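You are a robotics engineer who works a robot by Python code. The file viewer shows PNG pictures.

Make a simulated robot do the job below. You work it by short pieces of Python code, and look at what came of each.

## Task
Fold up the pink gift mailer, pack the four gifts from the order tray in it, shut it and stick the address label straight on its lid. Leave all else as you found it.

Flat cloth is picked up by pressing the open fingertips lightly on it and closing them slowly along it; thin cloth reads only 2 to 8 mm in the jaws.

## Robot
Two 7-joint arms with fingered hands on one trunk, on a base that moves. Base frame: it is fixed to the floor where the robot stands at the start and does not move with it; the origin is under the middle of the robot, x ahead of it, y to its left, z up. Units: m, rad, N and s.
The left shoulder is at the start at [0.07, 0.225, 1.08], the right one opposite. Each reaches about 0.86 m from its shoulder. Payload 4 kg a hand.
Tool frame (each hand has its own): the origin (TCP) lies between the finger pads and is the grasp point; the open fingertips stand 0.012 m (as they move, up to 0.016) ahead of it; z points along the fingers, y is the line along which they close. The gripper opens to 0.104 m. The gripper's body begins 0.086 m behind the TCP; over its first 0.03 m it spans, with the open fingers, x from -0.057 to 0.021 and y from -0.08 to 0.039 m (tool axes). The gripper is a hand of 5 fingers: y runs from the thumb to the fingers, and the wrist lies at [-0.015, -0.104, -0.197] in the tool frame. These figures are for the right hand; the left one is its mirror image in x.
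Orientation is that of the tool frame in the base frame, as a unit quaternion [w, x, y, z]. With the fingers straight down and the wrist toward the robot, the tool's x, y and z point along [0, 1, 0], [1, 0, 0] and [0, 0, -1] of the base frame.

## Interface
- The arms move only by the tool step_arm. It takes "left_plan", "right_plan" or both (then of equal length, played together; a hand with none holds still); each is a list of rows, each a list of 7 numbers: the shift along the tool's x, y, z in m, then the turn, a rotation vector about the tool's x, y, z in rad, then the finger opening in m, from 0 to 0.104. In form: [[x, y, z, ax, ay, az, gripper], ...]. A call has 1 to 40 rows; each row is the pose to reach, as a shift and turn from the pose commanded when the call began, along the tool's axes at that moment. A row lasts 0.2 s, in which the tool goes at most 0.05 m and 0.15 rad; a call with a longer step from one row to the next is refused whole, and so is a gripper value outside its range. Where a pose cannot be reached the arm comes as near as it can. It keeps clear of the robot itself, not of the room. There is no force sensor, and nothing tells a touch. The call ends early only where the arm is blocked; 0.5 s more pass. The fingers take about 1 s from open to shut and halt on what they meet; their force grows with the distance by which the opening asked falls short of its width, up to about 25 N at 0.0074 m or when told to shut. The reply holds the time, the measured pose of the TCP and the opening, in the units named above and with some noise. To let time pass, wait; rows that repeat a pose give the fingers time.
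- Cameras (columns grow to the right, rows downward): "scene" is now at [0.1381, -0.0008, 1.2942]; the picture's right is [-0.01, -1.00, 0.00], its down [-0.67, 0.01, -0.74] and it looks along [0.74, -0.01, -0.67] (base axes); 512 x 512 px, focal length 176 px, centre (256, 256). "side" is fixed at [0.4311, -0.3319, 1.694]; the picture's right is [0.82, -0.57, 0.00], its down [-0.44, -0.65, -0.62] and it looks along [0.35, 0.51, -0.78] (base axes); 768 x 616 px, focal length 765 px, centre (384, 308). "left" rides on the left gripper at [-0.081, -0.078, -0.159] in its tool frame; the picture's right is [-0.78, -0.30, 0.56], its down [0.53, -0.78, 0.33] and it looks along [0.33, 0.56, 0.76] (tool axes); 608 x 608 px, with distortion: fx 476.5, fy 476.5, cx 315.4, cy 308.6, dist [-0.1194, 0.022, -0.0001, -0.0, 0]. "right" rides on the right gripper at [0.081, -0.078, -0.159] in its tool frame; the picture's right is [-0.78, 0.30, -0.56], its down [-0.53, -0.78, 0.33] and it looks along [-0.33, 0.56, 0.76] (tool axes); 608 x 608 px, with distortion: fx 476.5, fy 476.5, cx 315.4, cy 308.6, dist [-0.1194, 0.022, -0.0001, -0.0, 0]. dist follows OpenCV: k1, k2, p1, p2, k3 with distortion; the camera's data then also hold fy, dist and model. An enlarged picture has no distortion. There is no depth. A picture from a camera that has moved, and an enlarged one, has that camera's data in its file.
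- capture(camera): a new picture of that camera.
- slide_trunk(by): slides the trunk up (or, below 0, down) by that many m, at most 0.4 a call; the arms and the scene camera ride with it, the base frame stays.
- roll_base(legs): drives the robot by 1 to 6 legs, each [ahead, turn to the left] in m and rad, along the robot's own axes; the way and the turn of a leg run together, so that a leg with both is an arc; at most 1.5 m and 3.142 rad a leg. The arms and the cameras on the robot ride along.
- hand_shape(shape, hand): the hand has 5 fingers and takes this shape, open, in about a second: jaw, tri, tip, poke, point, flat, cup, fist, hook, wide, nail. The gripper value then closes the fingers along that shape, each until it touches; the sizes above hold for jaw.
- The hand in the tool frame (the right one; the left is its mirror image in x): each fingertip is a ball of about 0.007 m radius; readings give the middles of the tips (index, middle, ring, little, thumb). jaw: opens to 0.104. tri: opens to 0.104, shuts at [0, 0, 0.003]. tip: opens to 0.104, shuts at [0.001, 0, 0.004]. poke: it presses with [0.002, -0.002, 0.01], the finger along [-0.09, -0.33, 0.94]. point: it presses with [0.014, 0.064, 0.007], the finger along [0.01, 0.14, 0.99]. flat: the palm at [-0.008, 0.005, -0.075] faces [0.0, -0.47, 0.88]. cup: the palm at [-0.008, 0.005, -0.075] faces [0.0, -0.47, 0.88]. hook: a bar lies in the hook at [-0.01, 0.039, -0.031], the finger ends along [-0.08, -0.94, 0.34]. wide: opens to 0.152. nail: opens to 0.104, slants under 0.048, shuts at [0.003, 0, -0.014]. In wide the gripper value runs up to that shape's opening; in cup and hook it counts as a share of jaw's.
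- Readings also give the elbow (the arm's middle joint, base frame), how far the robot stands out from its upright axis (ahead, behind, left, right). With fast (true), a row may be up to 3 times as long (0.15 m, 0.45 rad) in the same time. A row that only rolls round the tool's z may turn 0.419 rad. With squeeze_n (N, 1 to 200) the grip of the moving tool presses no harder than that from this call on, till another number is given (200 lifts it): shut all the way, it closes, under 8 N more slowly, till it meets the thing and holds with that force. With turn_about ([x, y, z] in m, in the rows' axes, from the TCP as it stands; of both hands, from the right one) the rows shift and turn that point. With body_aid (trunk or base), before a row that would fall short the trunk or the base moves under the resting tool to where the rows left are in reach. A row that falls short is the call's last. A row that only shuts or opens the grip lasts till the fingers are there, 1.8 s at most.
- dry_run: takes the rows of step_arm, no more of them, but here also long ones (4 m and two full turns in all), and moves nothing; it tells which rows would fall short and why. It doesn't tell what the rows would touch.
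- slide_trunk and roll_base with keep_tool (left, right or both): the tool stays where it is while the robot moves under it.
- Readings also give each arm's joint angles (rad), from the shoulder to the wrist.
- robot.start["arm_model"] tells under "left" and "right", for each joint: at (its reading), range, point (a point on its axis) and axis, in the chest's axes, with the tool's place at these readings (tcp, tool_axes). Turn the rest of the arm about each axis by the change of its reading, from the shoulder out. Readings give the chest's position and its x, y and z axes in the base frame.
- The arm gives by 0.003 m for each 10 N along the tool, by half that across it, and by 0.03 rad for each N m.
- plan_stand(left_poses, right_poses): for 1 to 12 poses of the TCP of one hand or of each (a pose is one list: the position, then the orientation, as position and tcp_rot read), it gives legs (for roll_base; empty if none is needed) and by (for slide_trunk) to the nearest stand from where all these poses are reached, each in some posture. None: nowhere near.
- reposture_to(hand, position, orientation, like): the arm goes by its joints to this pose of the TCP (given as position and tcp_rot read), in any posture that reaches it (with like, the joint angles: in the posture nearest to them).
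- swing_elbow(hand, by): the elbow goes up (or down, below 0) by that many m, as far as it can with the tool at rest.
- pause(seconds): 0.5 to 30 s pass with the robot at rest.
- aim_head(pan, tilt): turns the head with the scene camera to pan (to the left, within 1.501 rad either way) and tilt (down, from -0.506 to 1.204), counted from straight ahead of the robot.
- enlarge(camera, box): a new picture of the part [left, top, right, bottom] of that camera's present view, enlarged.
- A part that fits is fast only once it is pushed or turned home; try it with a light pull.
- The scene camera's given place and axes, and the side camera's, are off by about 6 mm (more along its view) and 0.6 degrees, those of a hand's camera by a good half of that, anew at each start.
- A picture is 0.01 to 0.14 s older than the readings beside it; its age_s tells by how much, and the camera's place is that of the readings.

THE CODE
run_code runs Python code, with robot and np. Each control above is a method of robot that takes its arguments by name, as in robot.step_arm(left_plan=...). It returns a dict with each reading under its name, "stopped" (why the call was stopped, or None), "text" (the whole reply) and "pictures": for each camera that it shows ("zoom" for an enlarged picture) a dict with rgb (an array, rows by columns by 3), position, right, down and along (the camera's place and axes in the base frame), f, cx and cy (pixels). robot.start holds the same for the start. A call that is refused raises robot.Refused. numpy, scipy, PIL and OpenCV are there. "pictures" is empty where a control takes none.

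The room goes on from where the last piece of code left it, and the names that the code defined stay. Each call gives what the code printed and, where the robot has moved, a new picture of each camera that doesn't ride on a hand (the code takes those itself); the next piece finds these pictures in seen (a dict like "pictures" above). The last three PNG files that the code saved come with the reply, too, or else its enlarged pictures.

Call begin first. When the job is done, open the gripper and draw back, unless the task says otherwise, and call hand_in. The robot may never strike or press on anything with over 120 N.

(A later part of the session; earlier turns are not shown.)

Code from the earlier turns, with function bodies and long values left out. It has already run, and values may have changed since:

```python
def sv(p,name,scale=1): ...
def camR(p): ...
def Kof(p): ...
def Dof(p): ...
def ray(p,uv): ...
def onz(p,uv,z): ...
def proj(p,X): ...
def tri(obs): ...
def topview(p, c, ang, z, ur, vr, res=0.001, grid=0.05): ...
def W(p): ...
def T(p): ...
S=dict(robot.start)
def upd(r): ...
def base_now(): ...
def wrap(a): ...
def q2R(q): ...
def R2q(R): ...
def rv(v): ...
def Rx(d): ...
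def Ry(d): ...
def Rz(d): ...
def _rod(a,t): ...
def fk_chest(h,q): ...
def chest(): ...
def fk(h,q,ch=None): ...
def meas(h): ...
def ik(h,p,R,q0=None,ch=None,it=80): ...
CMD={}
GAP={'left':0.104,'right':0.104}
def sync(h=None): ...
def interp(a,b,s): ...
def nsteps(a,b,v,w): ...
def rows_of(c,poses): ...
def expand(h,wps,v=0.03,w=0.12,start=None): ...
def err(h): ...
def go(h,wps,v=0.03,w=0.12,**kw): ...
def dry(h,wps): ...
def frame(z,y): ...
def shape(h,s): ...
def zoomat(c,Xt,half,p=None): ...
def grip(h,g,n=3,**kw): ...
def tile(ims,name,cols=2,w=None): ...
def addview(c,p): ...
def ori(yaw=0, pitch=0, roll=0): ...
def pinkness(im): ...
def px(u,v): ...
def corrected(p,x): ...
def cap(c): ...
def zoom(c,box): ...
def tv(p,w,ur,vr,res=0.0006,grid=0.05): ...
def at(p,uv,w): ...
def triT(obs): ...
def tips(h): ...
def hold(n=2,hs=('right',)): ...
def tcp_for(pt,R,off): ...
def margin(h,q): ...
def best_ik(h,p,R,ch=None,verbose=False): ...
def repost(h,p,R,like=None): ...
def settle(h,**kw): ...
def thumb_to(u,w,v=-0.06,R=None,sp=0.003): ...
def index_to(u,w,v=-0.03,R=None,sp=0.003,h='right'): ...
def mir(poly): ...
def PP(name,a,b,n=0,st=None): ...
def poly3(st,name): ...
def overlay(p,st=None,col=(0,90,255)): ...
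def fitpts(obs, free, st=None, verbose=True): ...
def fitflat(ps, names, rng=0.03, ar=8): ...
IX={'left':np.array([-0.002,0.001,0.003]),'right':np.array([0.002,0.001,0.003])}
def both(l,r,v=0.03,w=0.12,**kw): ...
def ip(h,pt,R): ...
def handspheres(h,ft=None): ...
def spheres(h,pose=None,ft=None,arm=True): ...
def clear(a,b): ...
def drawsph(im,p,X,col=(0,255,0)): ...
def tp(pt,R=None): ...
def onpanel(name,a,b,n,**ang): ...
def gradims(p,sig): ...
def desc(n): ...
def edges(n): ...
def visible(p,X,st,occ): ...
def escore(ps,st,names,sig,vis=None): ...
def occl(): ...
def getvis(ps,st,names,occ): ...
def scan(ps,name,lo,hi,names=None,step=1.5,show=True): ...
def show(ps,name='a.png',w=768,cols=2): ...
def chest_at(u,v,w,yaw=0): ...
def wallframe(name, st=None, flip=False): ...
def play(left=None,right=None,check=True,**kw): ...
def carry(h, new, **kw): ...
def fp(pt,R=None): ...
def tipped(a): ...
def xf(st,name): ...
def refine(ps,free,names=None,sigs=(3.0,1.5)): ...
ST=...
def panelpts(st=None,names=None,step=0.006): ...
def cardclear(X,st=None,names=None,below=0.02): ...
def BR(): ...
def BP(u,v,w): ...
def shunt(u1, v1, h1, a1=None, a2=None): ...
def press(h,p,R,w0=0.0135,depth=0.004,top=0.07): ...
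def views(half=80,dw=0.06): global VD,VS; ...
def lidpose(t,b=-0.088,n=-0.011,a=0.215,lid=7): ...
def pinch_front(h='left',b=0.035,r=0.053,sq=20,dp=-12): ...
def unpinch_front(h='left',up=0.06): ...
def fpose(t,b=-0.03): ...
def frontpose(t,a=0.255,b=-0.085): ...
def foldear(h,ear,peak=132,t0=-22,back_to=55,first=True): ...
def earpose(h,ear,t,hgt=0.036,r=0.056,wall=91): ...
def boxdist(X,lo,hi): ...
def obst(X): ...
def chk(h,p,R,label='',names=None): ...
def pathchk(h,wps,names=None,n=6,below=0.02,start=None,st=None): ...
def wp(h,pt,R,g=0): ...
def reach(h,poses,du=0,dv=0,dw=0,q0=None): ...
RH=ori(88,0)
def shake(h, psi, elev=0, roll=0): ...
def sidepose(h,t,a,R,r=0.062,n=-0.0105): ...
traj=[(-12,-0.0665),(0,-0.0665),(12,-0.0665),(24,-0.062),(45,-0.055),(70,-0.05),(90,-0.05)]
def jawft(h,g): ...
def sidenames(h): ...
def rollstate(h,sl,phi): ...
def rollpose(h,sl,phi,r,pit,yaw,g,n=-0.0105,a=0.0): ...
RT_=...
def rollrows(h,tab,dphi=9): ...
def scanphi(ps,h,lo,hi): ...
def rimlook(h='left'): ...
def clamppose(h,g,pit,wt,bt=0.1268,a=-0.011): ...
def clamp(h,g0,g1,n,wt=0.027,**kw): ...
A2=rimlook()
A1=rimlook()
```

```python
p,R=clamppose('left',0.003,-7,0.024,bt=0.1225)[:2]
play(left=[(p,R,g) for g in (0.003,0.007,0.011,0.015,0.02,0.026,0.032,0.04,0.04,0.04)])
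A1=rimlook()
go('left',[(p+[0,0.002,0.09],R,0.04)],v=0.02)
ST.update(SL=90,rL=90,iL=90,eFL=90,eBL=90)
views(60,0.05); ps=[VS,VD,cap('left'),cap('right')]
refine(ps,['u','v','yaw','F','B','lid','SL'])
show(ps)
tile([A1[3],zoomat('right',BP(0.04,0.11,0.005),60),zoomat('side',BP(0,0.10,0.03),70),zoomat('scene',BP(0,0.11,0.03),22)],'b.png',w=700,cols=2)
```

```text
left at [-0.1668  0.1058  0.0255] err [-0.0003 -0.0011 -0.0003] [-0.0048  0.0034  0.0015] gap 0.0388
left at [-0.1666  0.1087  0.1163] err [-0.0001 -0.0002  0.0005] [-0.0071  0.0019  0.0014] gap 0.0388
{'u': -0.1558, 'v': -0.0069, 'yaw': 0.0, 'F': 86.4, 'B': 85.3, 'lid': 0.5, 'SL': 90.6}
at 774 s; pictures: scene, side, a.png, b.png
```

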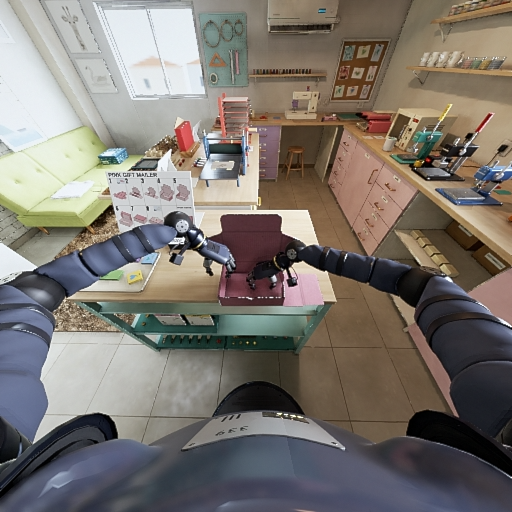

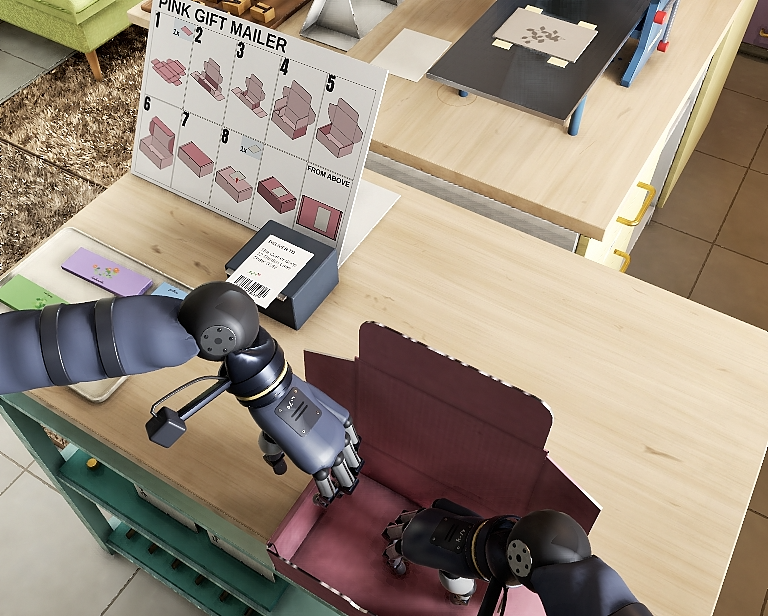

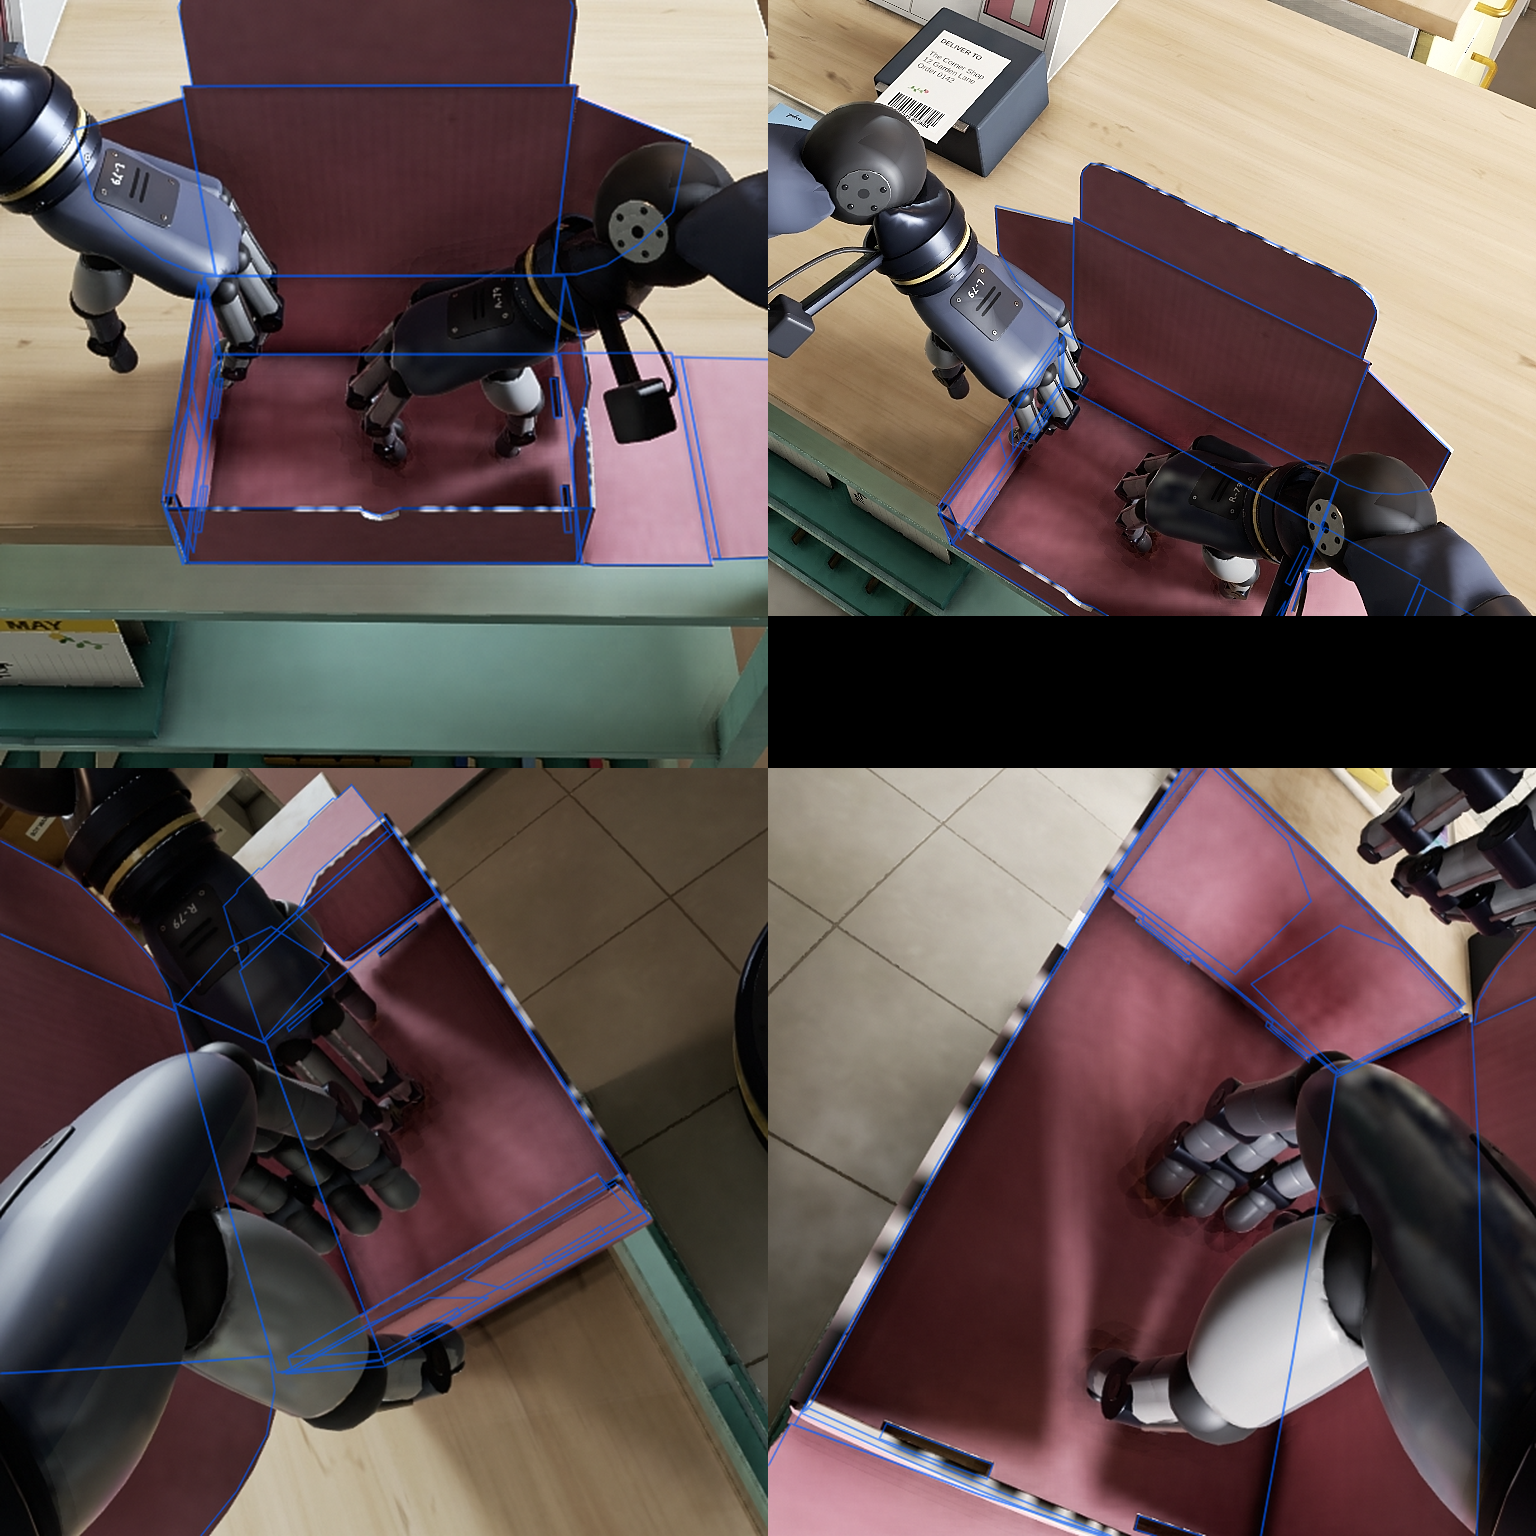

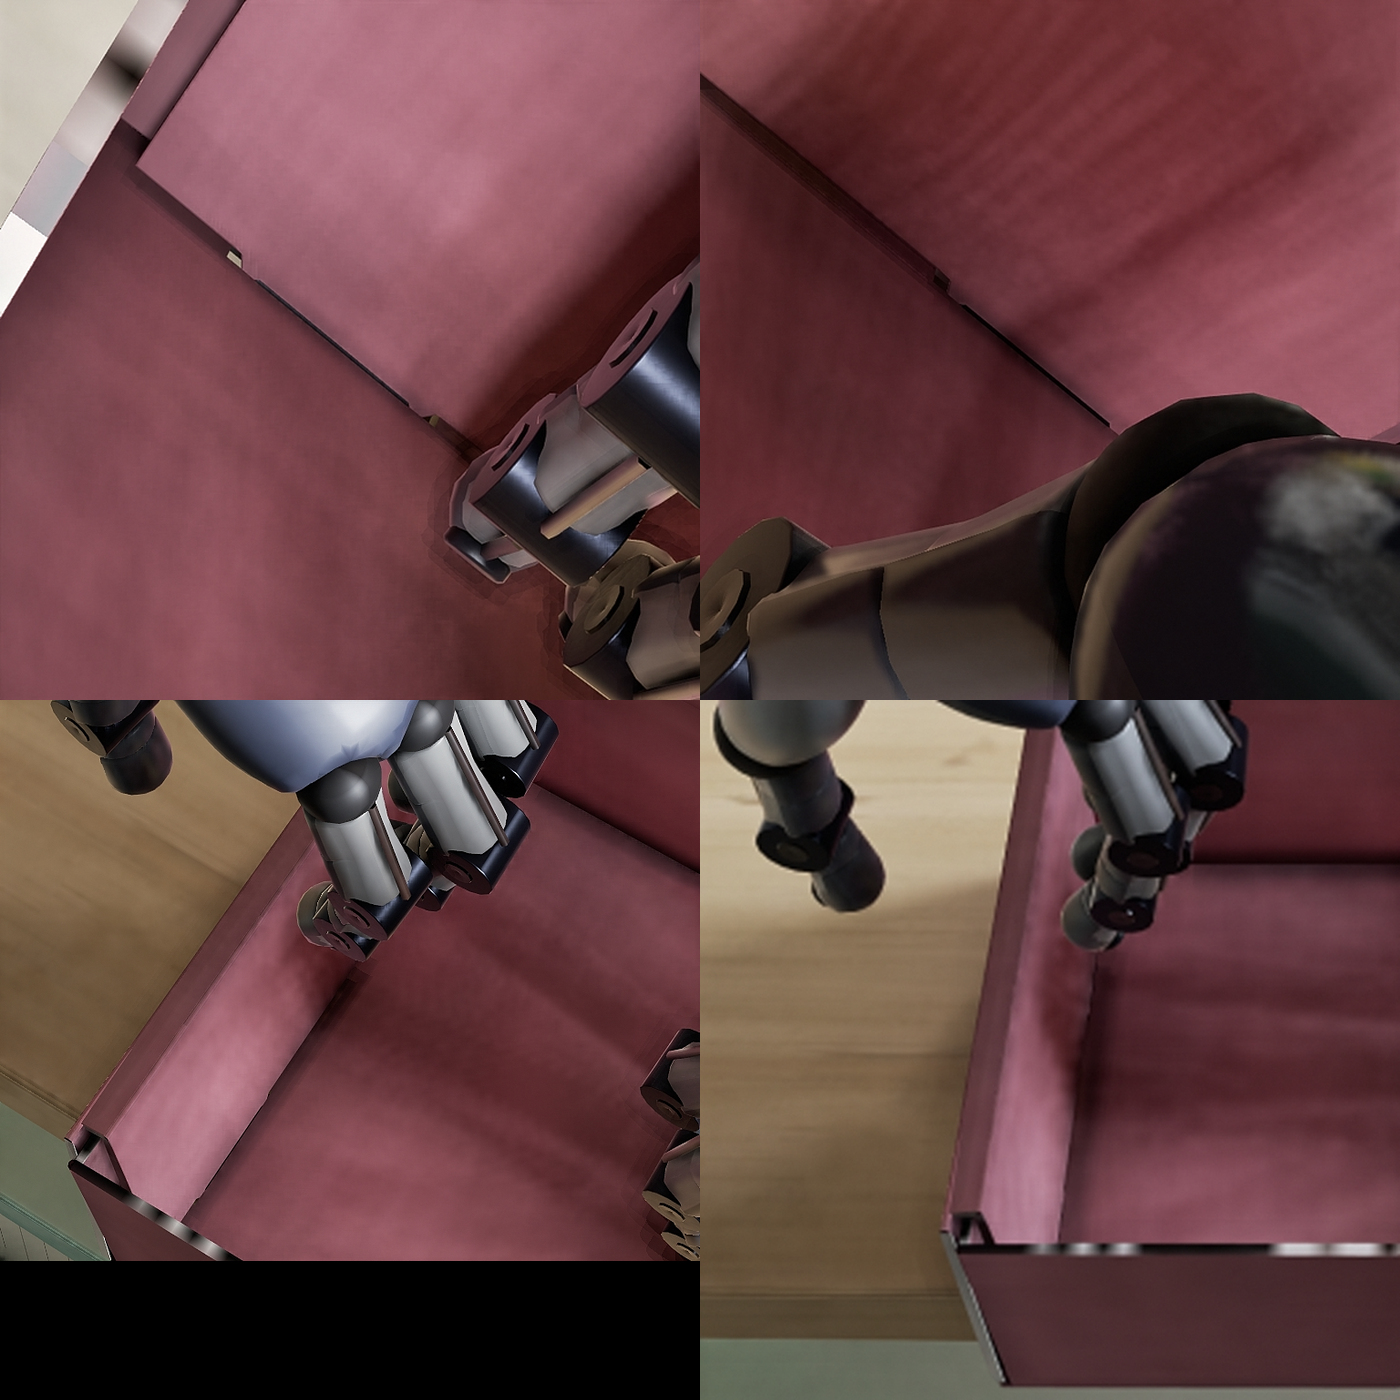

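```python
go('right',[(BP(0,-0.045,0.03),RH),(BP(-0.005,-0.045,0.13),RH)],v=0.025,quiet=True)
LH=ori(-88,0)
both([(BP(-0.005,0.06,0.125),LH,0.06)],[([-0.28,-0.22,0.14],ori(55,35),0.03)],v=0.03)
shape('right','poke'); sync('right'); grip('right',0.0,n=2); print(GAP)
RSr=shake('right',30,0,10)
print(reach('right',[sidepose('right',t,a,RSr) for t,a in traj],q0=best_ik('right',*sidepose('right',-12,-0.0665,RSr))[1]))
views(60,0.08); ps=[VS,VD,cap('left'),cap('right')]
refine(ps,['u','v','yaw','F','B','lid','fR','eFR','eBR'])
show(ps)
Pf=dict(panelpts(ST,['fR','lid'],0.003))
for t in (50,60,65,70,75,80,85,90):
    s=dict(ST); s['SR']=t; Pi=np.vstack([p for n,p in panelpts(s,['SR','iR'],0.003)])
    print(t,round(float(np.linalg.norm(Pi[:,None]-Pf['fR'][None],axis=2).min())-0.003,4),end='; ')
```

```text
left at [-0.1605  0.0525  0.1248] err [ 0.0003 -0.0006 -0.0002] [-0.002   0.0004 -0.0026] gap 0.0606
right at [-0.2803 -0.2179  0.14  ] err [-0.0003  0.0021  0.    ] [-0.0008  0.0007  0.0027] gap 0.0276
{'left': 0.06, 'right': 0.0}
[(0.0, 0.63, 2), (0.0, 0.64, 2), (0.0, 0.64, 2), (0.0, 0.64, 2), (0.0, 0.6, 2), (0.0, 0.55, 2), (0.0, 0.5, 2)]
{'u': -0.1559, 'v': -0.0083, 'yaw': 0.1, 'F': 86.9, 'B': 85.2, 'lid': 0.6, 'fR': 11.5, 'eFR': 88.0, 'eBR': 84.9}
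50 0.0415; 60 0.0227; 65 0.011; 70 0.0016; 75 0.002; 80 0.0028; 85 0.004; 90 0.0026;
at 781 s; pictures: scene, side, a.png
```

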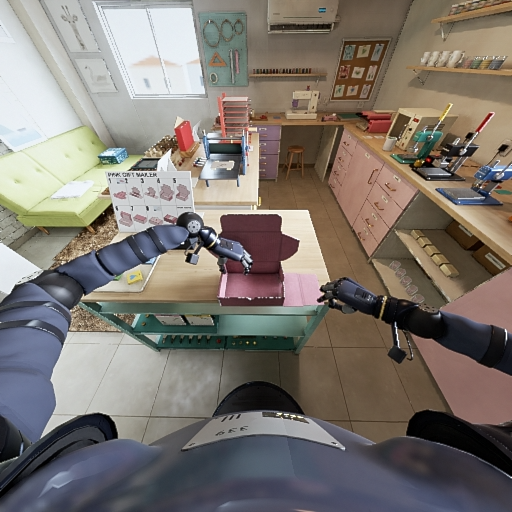

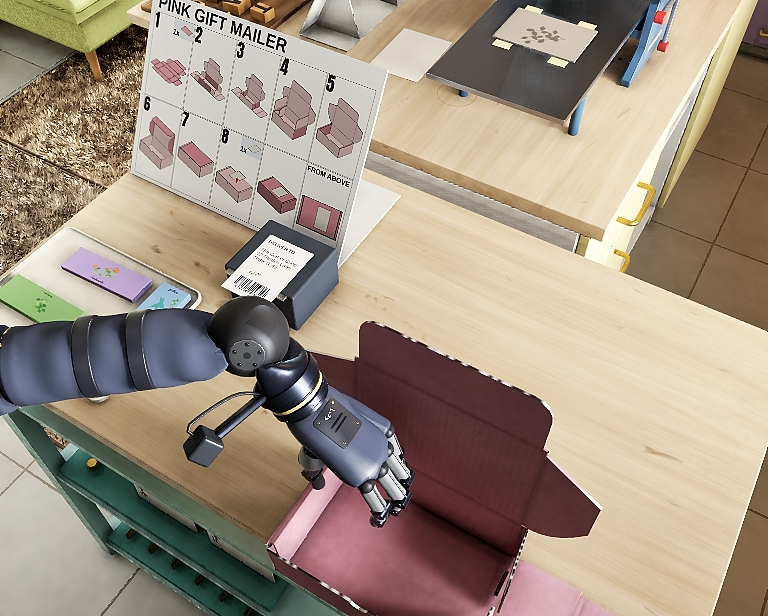

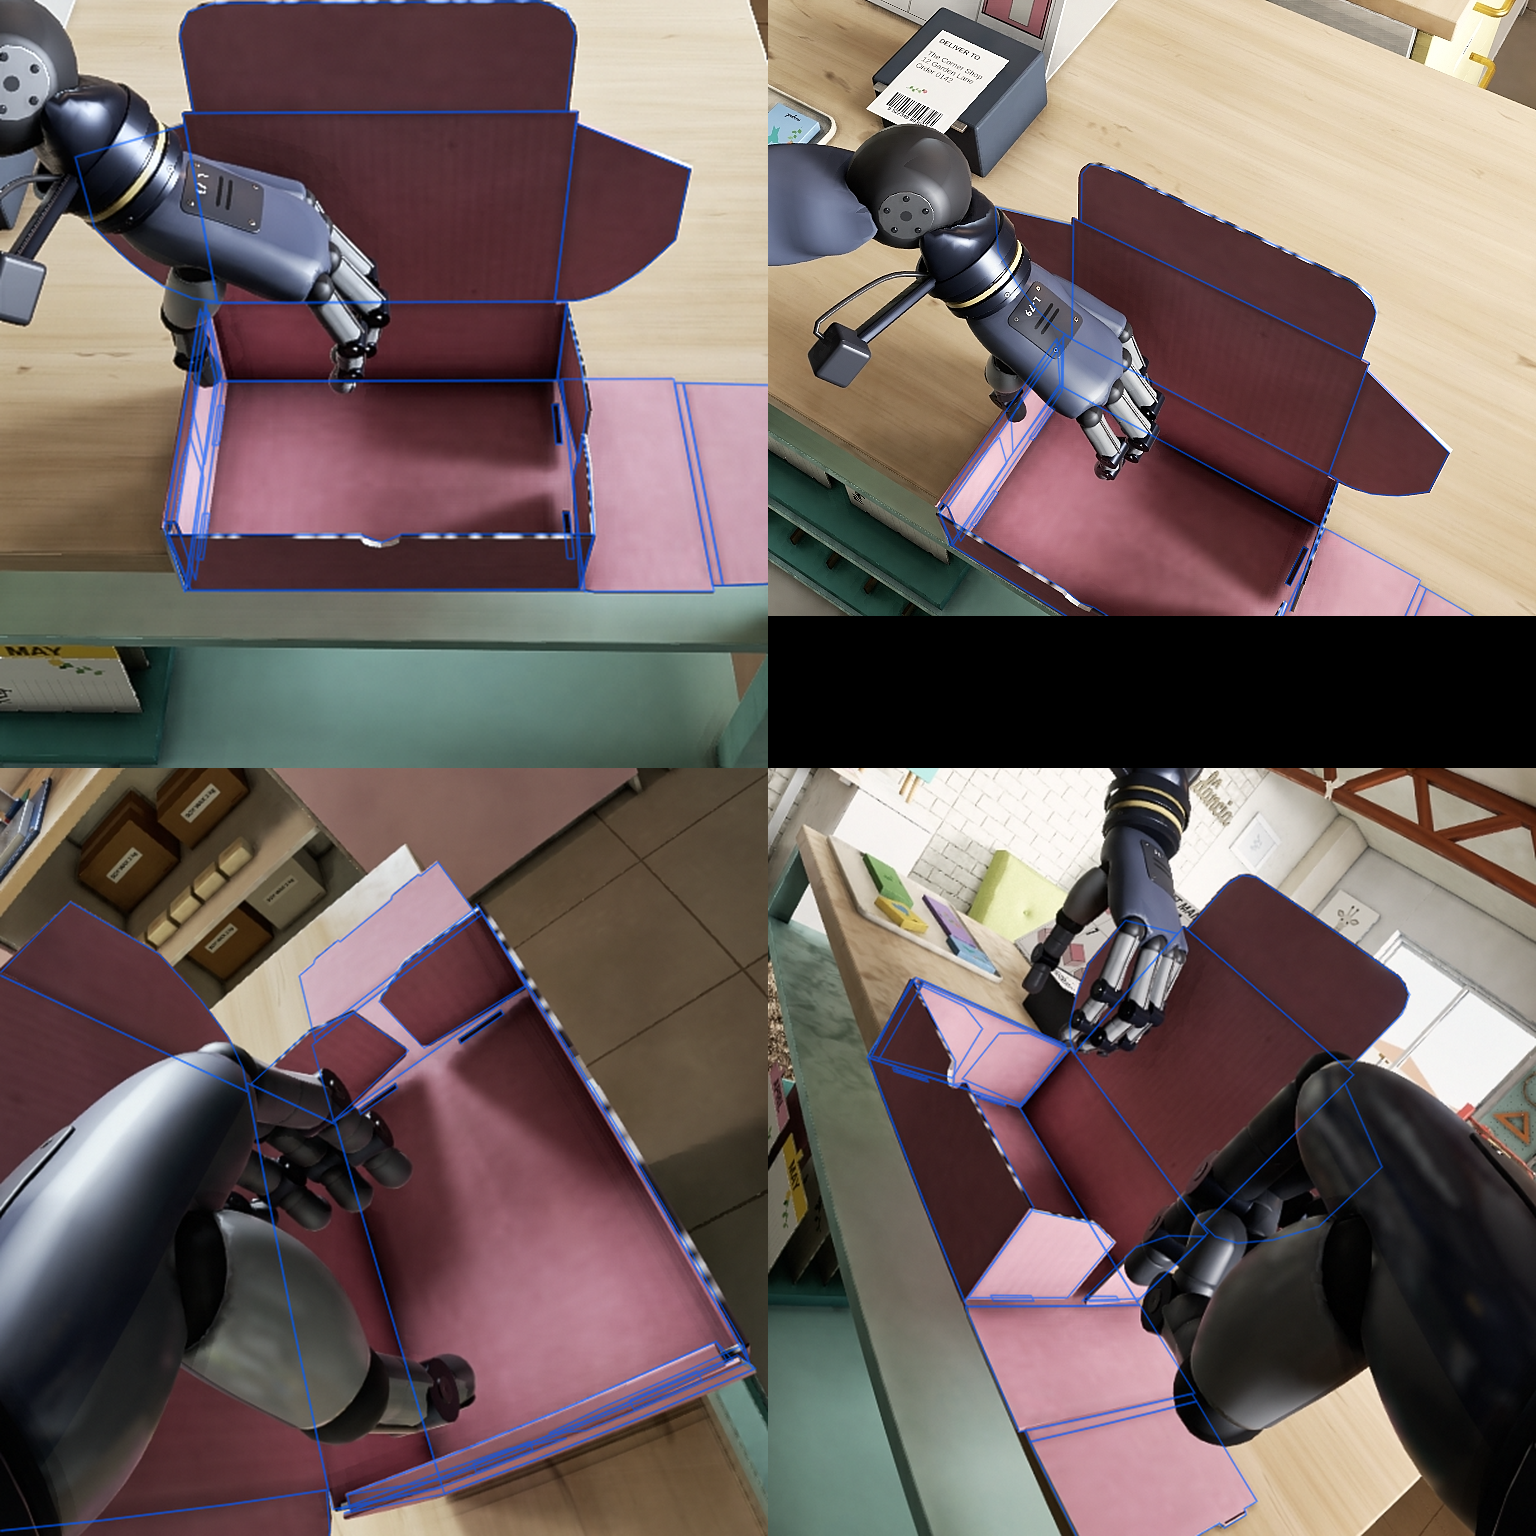

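```python
go('left',[(BP(-0.003,-0.012,0.125),LH,0.085)],quiet=True)
press('left',BP(-0.003,-0.012,0),LH,w0=0.014,depth=0.006)
IX['right']=np.array(S['right_fingertips'][0])
Rf=ori(25,60)
def fpose(t): return (*ip('right',onpanel('fR',0.235,-0.160,0.0075,fR=t),Rf),0.0)
wps=[(fpose(30)[0]+[-0.05,-0.02,0],Rf,0),fpose(30)]
pathchk('right',wps+[fpose(11)])
go('right',wps,v=0.03,quiet=True); settle('right',quiet=True)
go('right',[fpose(-9),fpose(-9)],v=0.008); pk=zoomat('side',PP('fR',0.235,-0.14),90)
go('right',[fpose(30)],v=0.012)
ST['fR']=3
views(60,0.08); ps=[VS,VD,cap('left'),cap('right')]
refine(ps,['u','v','yaw','B','lid','fR'])
tile([overlay(VS),overlay(VD),pk,overlay(ps[3])],'a.png',w=768)
```

```text
left at [-0.1574 -0.0235  0.014 ] err [ 0.0015 -0.0032  0.006 ] [-0.009  -0.0043  0.0037] gap 0.0864
[0.0102 0.0113 0.015  0.031  0.0104]
right seg 0 {}
right seg 1 {'fR': (0.017, np.float64(1.0), 10)}
right seg 2 {'fR': (0.0, np.float64(1.0), 10)}
right at [-0.0696 -0.1726  0.1623] err [-0.0015 -0.0004 -0.0012] [ 0.0049 -0.0043 -0.0003] gap 0.0002
right at [-0.1011 -0.1622  0.1645] err [ 0.0008 -0.0013 -0.0015] [ 0.0049 -0.0043 -0.0003] gap 0.0002
{'u': -0.1563, 'v': -0.0079, 'yaw': 0.0, 'B': 83.2, 'lid': -0.6, 'fR': 3.2}
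at 795 s; pictures: scene, side, a.png
```

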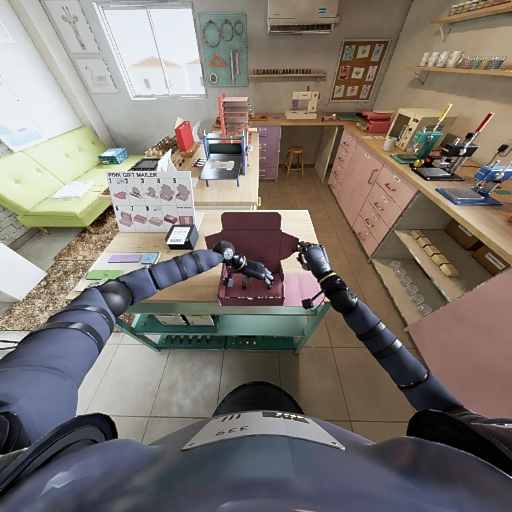

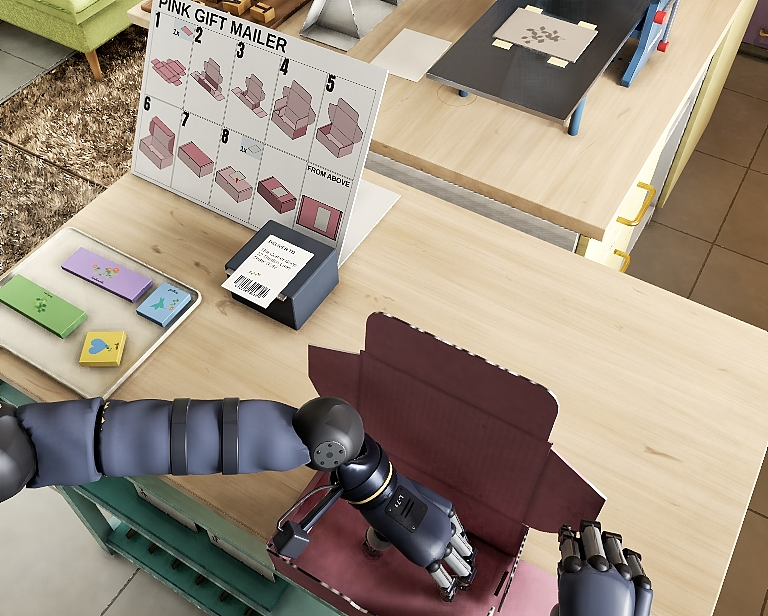

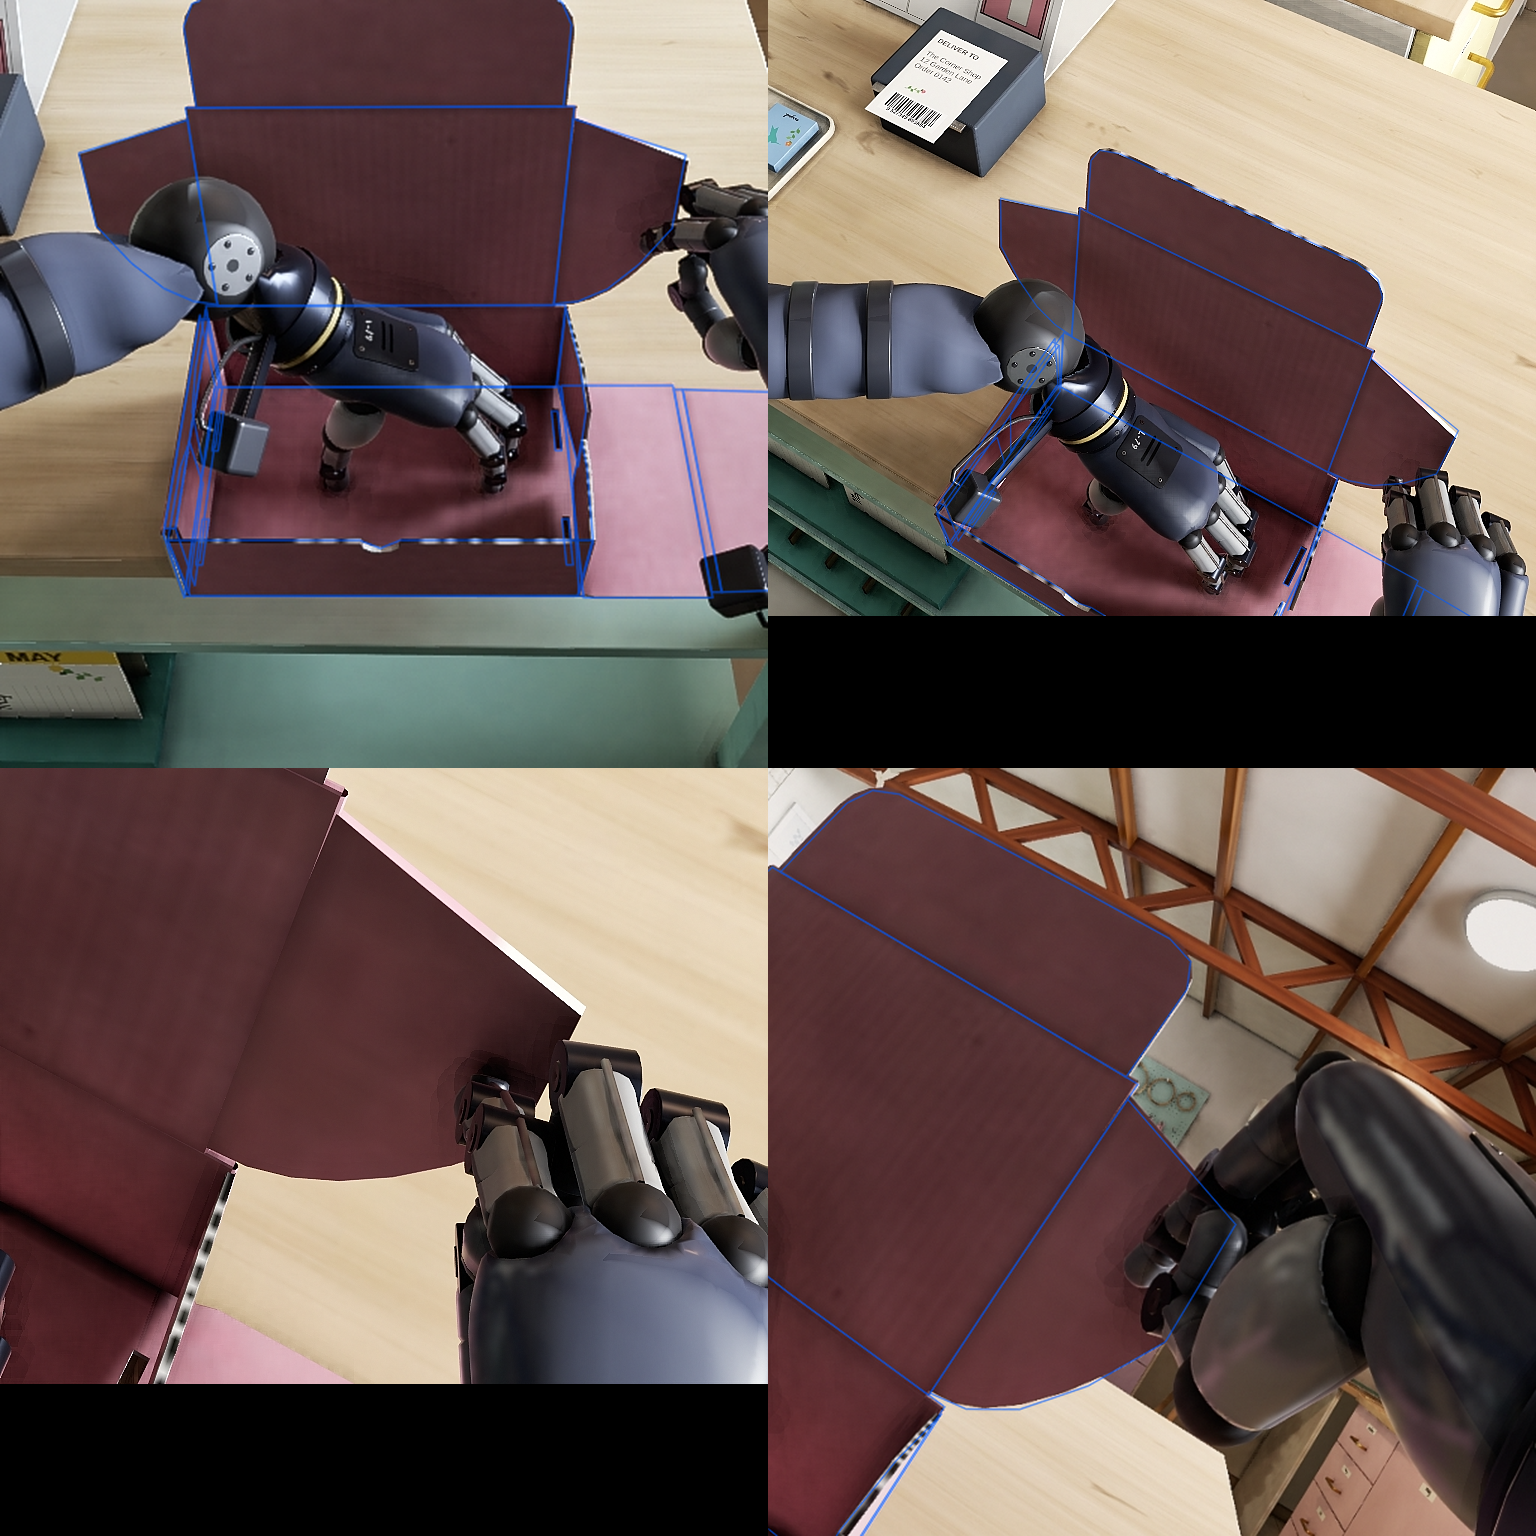

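```python
pA=sidepose('right',-14,-0.0665,RSr)
wps=[([-0.22,-0.22,0.15],Rf),([-0.31,-0.22,0.09],ori(35,70)),(pA[0]+[-0.07,-0.02,0.03],pA[1]),(pA[0]+[-0.04,0,0],pA[1])]
pathchk('right',wps)
go('right',wps[:3],v=0.03); go('right',wps[3:],v=0.02); settle('right'); IX['right']=np.array(S['right_fingertips'][0]); print(IX['right'],S['right_joint angles'])
go('right',[sidepose('right',-14,-0.0665,RSr)],v=0.012); print(tips('right')[0])
play(right=[(*sidepose('right',t,a,RSr),0.0) for t,a in [(-8,-0.0665),(-2,-0.0665),(4,-0.0665),(10,-0.0665),(17,-0.066),(24,-0.063),(31,-0.060),(38,-0.057),(44,-0.055),(50,-0.053),(56,-0.052),(62,-0.051)]])
ST['SR']=62
views(70,0.07); ps=[VS,VD,cap('left'),cap('right')]
scan(ps,'SR',30,75,['SR','iR'])
refine(ps,['u','v','yaw','F','B','lid','eFR','eBR','SR'])
show(ps)
```

```text
right seg 0 {}
right seg 1 {}
right seg 2 {}
right seg 3 {}
right at [-0.2942 -0.2054  0.0048] err [ 0.0014  0.0001 -0.001 ] [ 0.0037 -0.002  -0.0002] gap 0.0002
right at [-0.2639 -0.184  -0.0253] err [ 0.0017  0.0015 -0.0011] [ 0.0023 -0.002   0.001 ] gap 0.0002
right at [-0.2672 -0.1851 -0.0229] err [-0.0017  0.0004  0.0013] [ 0.0009 -0.0022 -0.0003] gap 0.0002
[ 0.0023 -0.0004  0.0025] [-0.253, 0.435, -0.817, 1.496, 1.237, 1.129, 0.559]
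right at [-0.2263 -0.1857 -0.0233] err [-0.0018 -0.0002  0.0006] [ 0.0009 -0.0022 -0.0003] gap 0.0002
[-0.2245 -0.1837 -0.0211]
right at [-0.2097 -0.1666  0.0523] err [-0.0007 -0.0004  0.0012] [ 0.0009 -0.0008 -0.001 ] gap 0.0002
SR 61.5 score 322.2 median 178.6
{'u': -0.1561, 'v': -0.0075, 'yaw': -0.1, 'F': 86.7, 'B': 83.8, 'lid': -1.5, 'eFR': 87.5, 'eBR': 84.6, 'SR': 61.8}
at 806 s; pictures: scene, side, a.png
```

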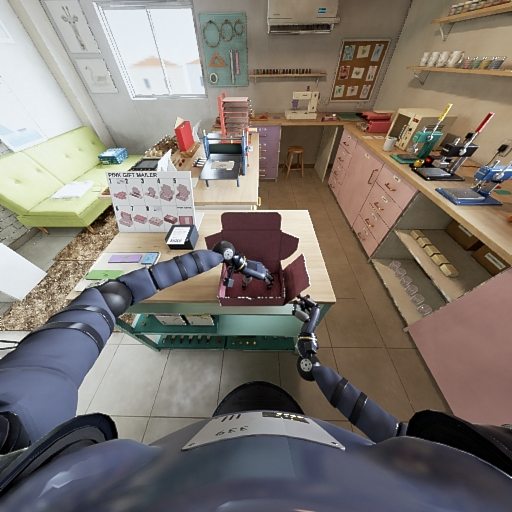

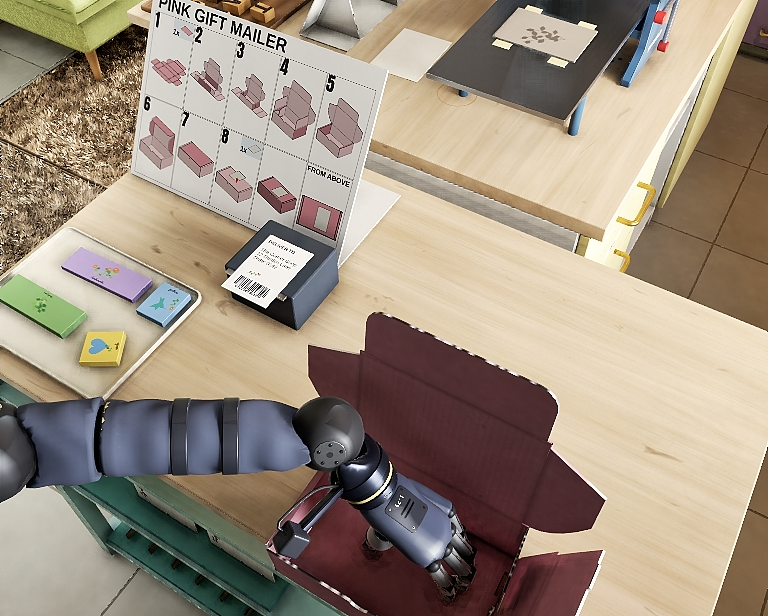

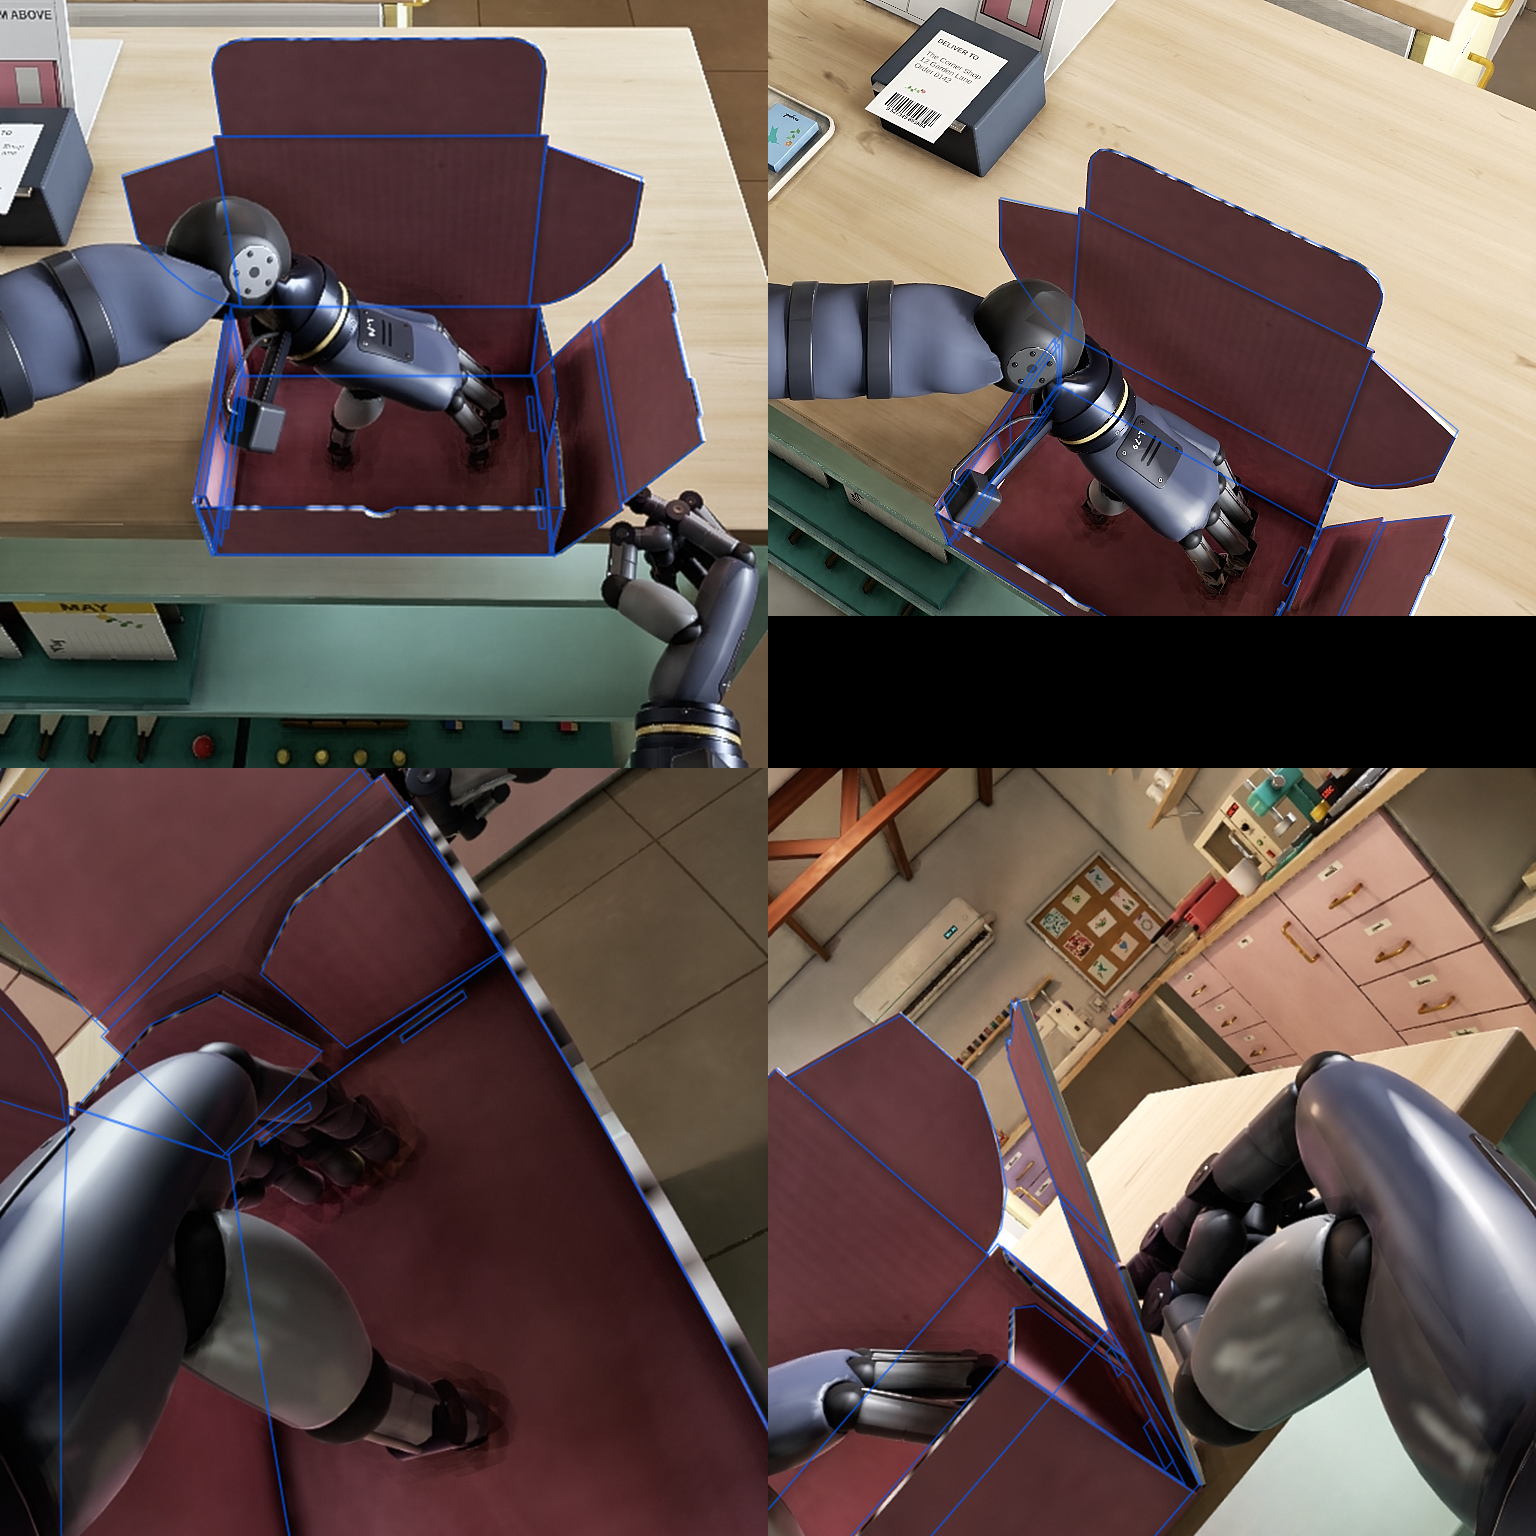

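```python
play(right=[(*sidepose('right',t,a,RSr),0.0) for t,a in [(68,-0.05),(74,-0.05),(80,-0.05),(86,-0.05),(91,-0.05)]])
pk=zoomat('scene',BP(0,-0.1,0.08),45)
play(right=[(*sidepose('right',t,a,RSr),0.0) for t,a in [(80,-0.05),(70,-0.05),(60,-0.05),(50,-0.052),(40,-0.056)]],quiet=True)
go('right',[(CMD['right'][0]+[-0.06,-0.03,0.01],None)],v=0.025,quiet=True)
both([(BP(0,-0.012,0.035),LH)],[([-0.29,-0.28,0.12],ori(55,50))],v=0.03)
XH=spheres('left',(BP(0,0.038,0.014),LH),ft=jawft('left',0.06)); print(cardclear(XH))
go('left',[(BP(0,0.038,0.035),LH,0.06)],v=0.02)
shape('right','jaw'); sync('right'); grip('right',0.02,n=2,squeeze_n=25)
ST['SR']=52
views(70,0.07); ps=[VS,VD,cap('left'),cap('right')]
scan(ps,'SR',40,90,['SR','iR'])
refine(ps,['u','v','yaw','F','B','lid','eFR','eBR','SR'])
tile([overlay(VS),pk,overlay(ps[2]),overlay(ps[3])],'a.png',w=768)
for x in RT_[:13:2]:
    P=rollpose('right',*x); s=rollstate('right',max(x[0],51.5),x[1])
    X=spheres('right',P,ft=jawft('right',x[5]))
    print(x[:2],np.round(P[0],3),cardclear(X,s,below=0.008),'hold',round(clear(X,XH),3),cardclear(XH,s,['iR']))
print(reach('right',[rollpose('right',*x) for x in RT_[::2]]))
```

```text
right at [-0.2089 -0.1374  0.0651] err [-0.0009 -0.0006  0.0016] [ 0.0009 -0.0022  0.0014] gap 0.0002
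left at [-0.1544 -0.0201  0.037 ] err [ 0.0017 -0.0006  0.002 ] [0.0004 0.002  0.0037] gap 0.0825
right at [-0.2913 -0.2807  0.1216] err [-0.0013 -0.0007  0.0016] [0.0037 0.0014 0.0013] gap 0.0002
{'floor': (-0.0, 10), 'rL': (0.017, 68), 'iL': (0.015, 68)}
left at [-0.1532  0.0284  0.0374] err [ 0.0028 -0.0021  0.0024] [ 0.     -0.      0.0037] gap 0.0571
SR 52.0 score 295.3 median 200.8
{'u': -0.1561, 'v': -0.0081, 'yaw': 0.1, 'F': 86.6, 'B': 84.1, 'lid': -1.9, 'eFR': 86.6, 'eBR': 85.2, 'SR': 51.8}
(42, 0) [-0.169 -0.241  0.071] {} hold 0.198 {}
(65, 0) [-0.169 -0.205  0.107] {'iR': (-0.003, 23)} hold 0.17 {}
(90, 0) [-0.169 -0.155  0.126] {'iR': (-0.001, 10)} hold 0.129 {}
(90, 45) [-0.168 -0.121  0.118] {'iR': (0.001, 10)} hold 0.084 {}
(90, 90) [-0.167 -0.109  0.088] {'iR': (0.001, 26)} hold 0.047 {}
(90, 125) [-0.167 -0.111  0.062] {'iR': (0.001, 26)} hold 0.037 {}
(90, 155) [-0.167 -0.114  0.043] {'eFR': (0.001, 75), 'SR': (0.002, 75), 'iR': (0.001, 26)} hold 0.042 {}
[(0.0, 0.76, 6), (0.0, 0.91, 6), (0.0, 1.02, 4), (0.0, 0.94, 4), (0.0, 0.91, 4), (0.0, 0.79, 7), (0.0, 0.76, 7), (0.0, 0.8, 7)]
at 818 s; pictures: scene, side, a.png
```

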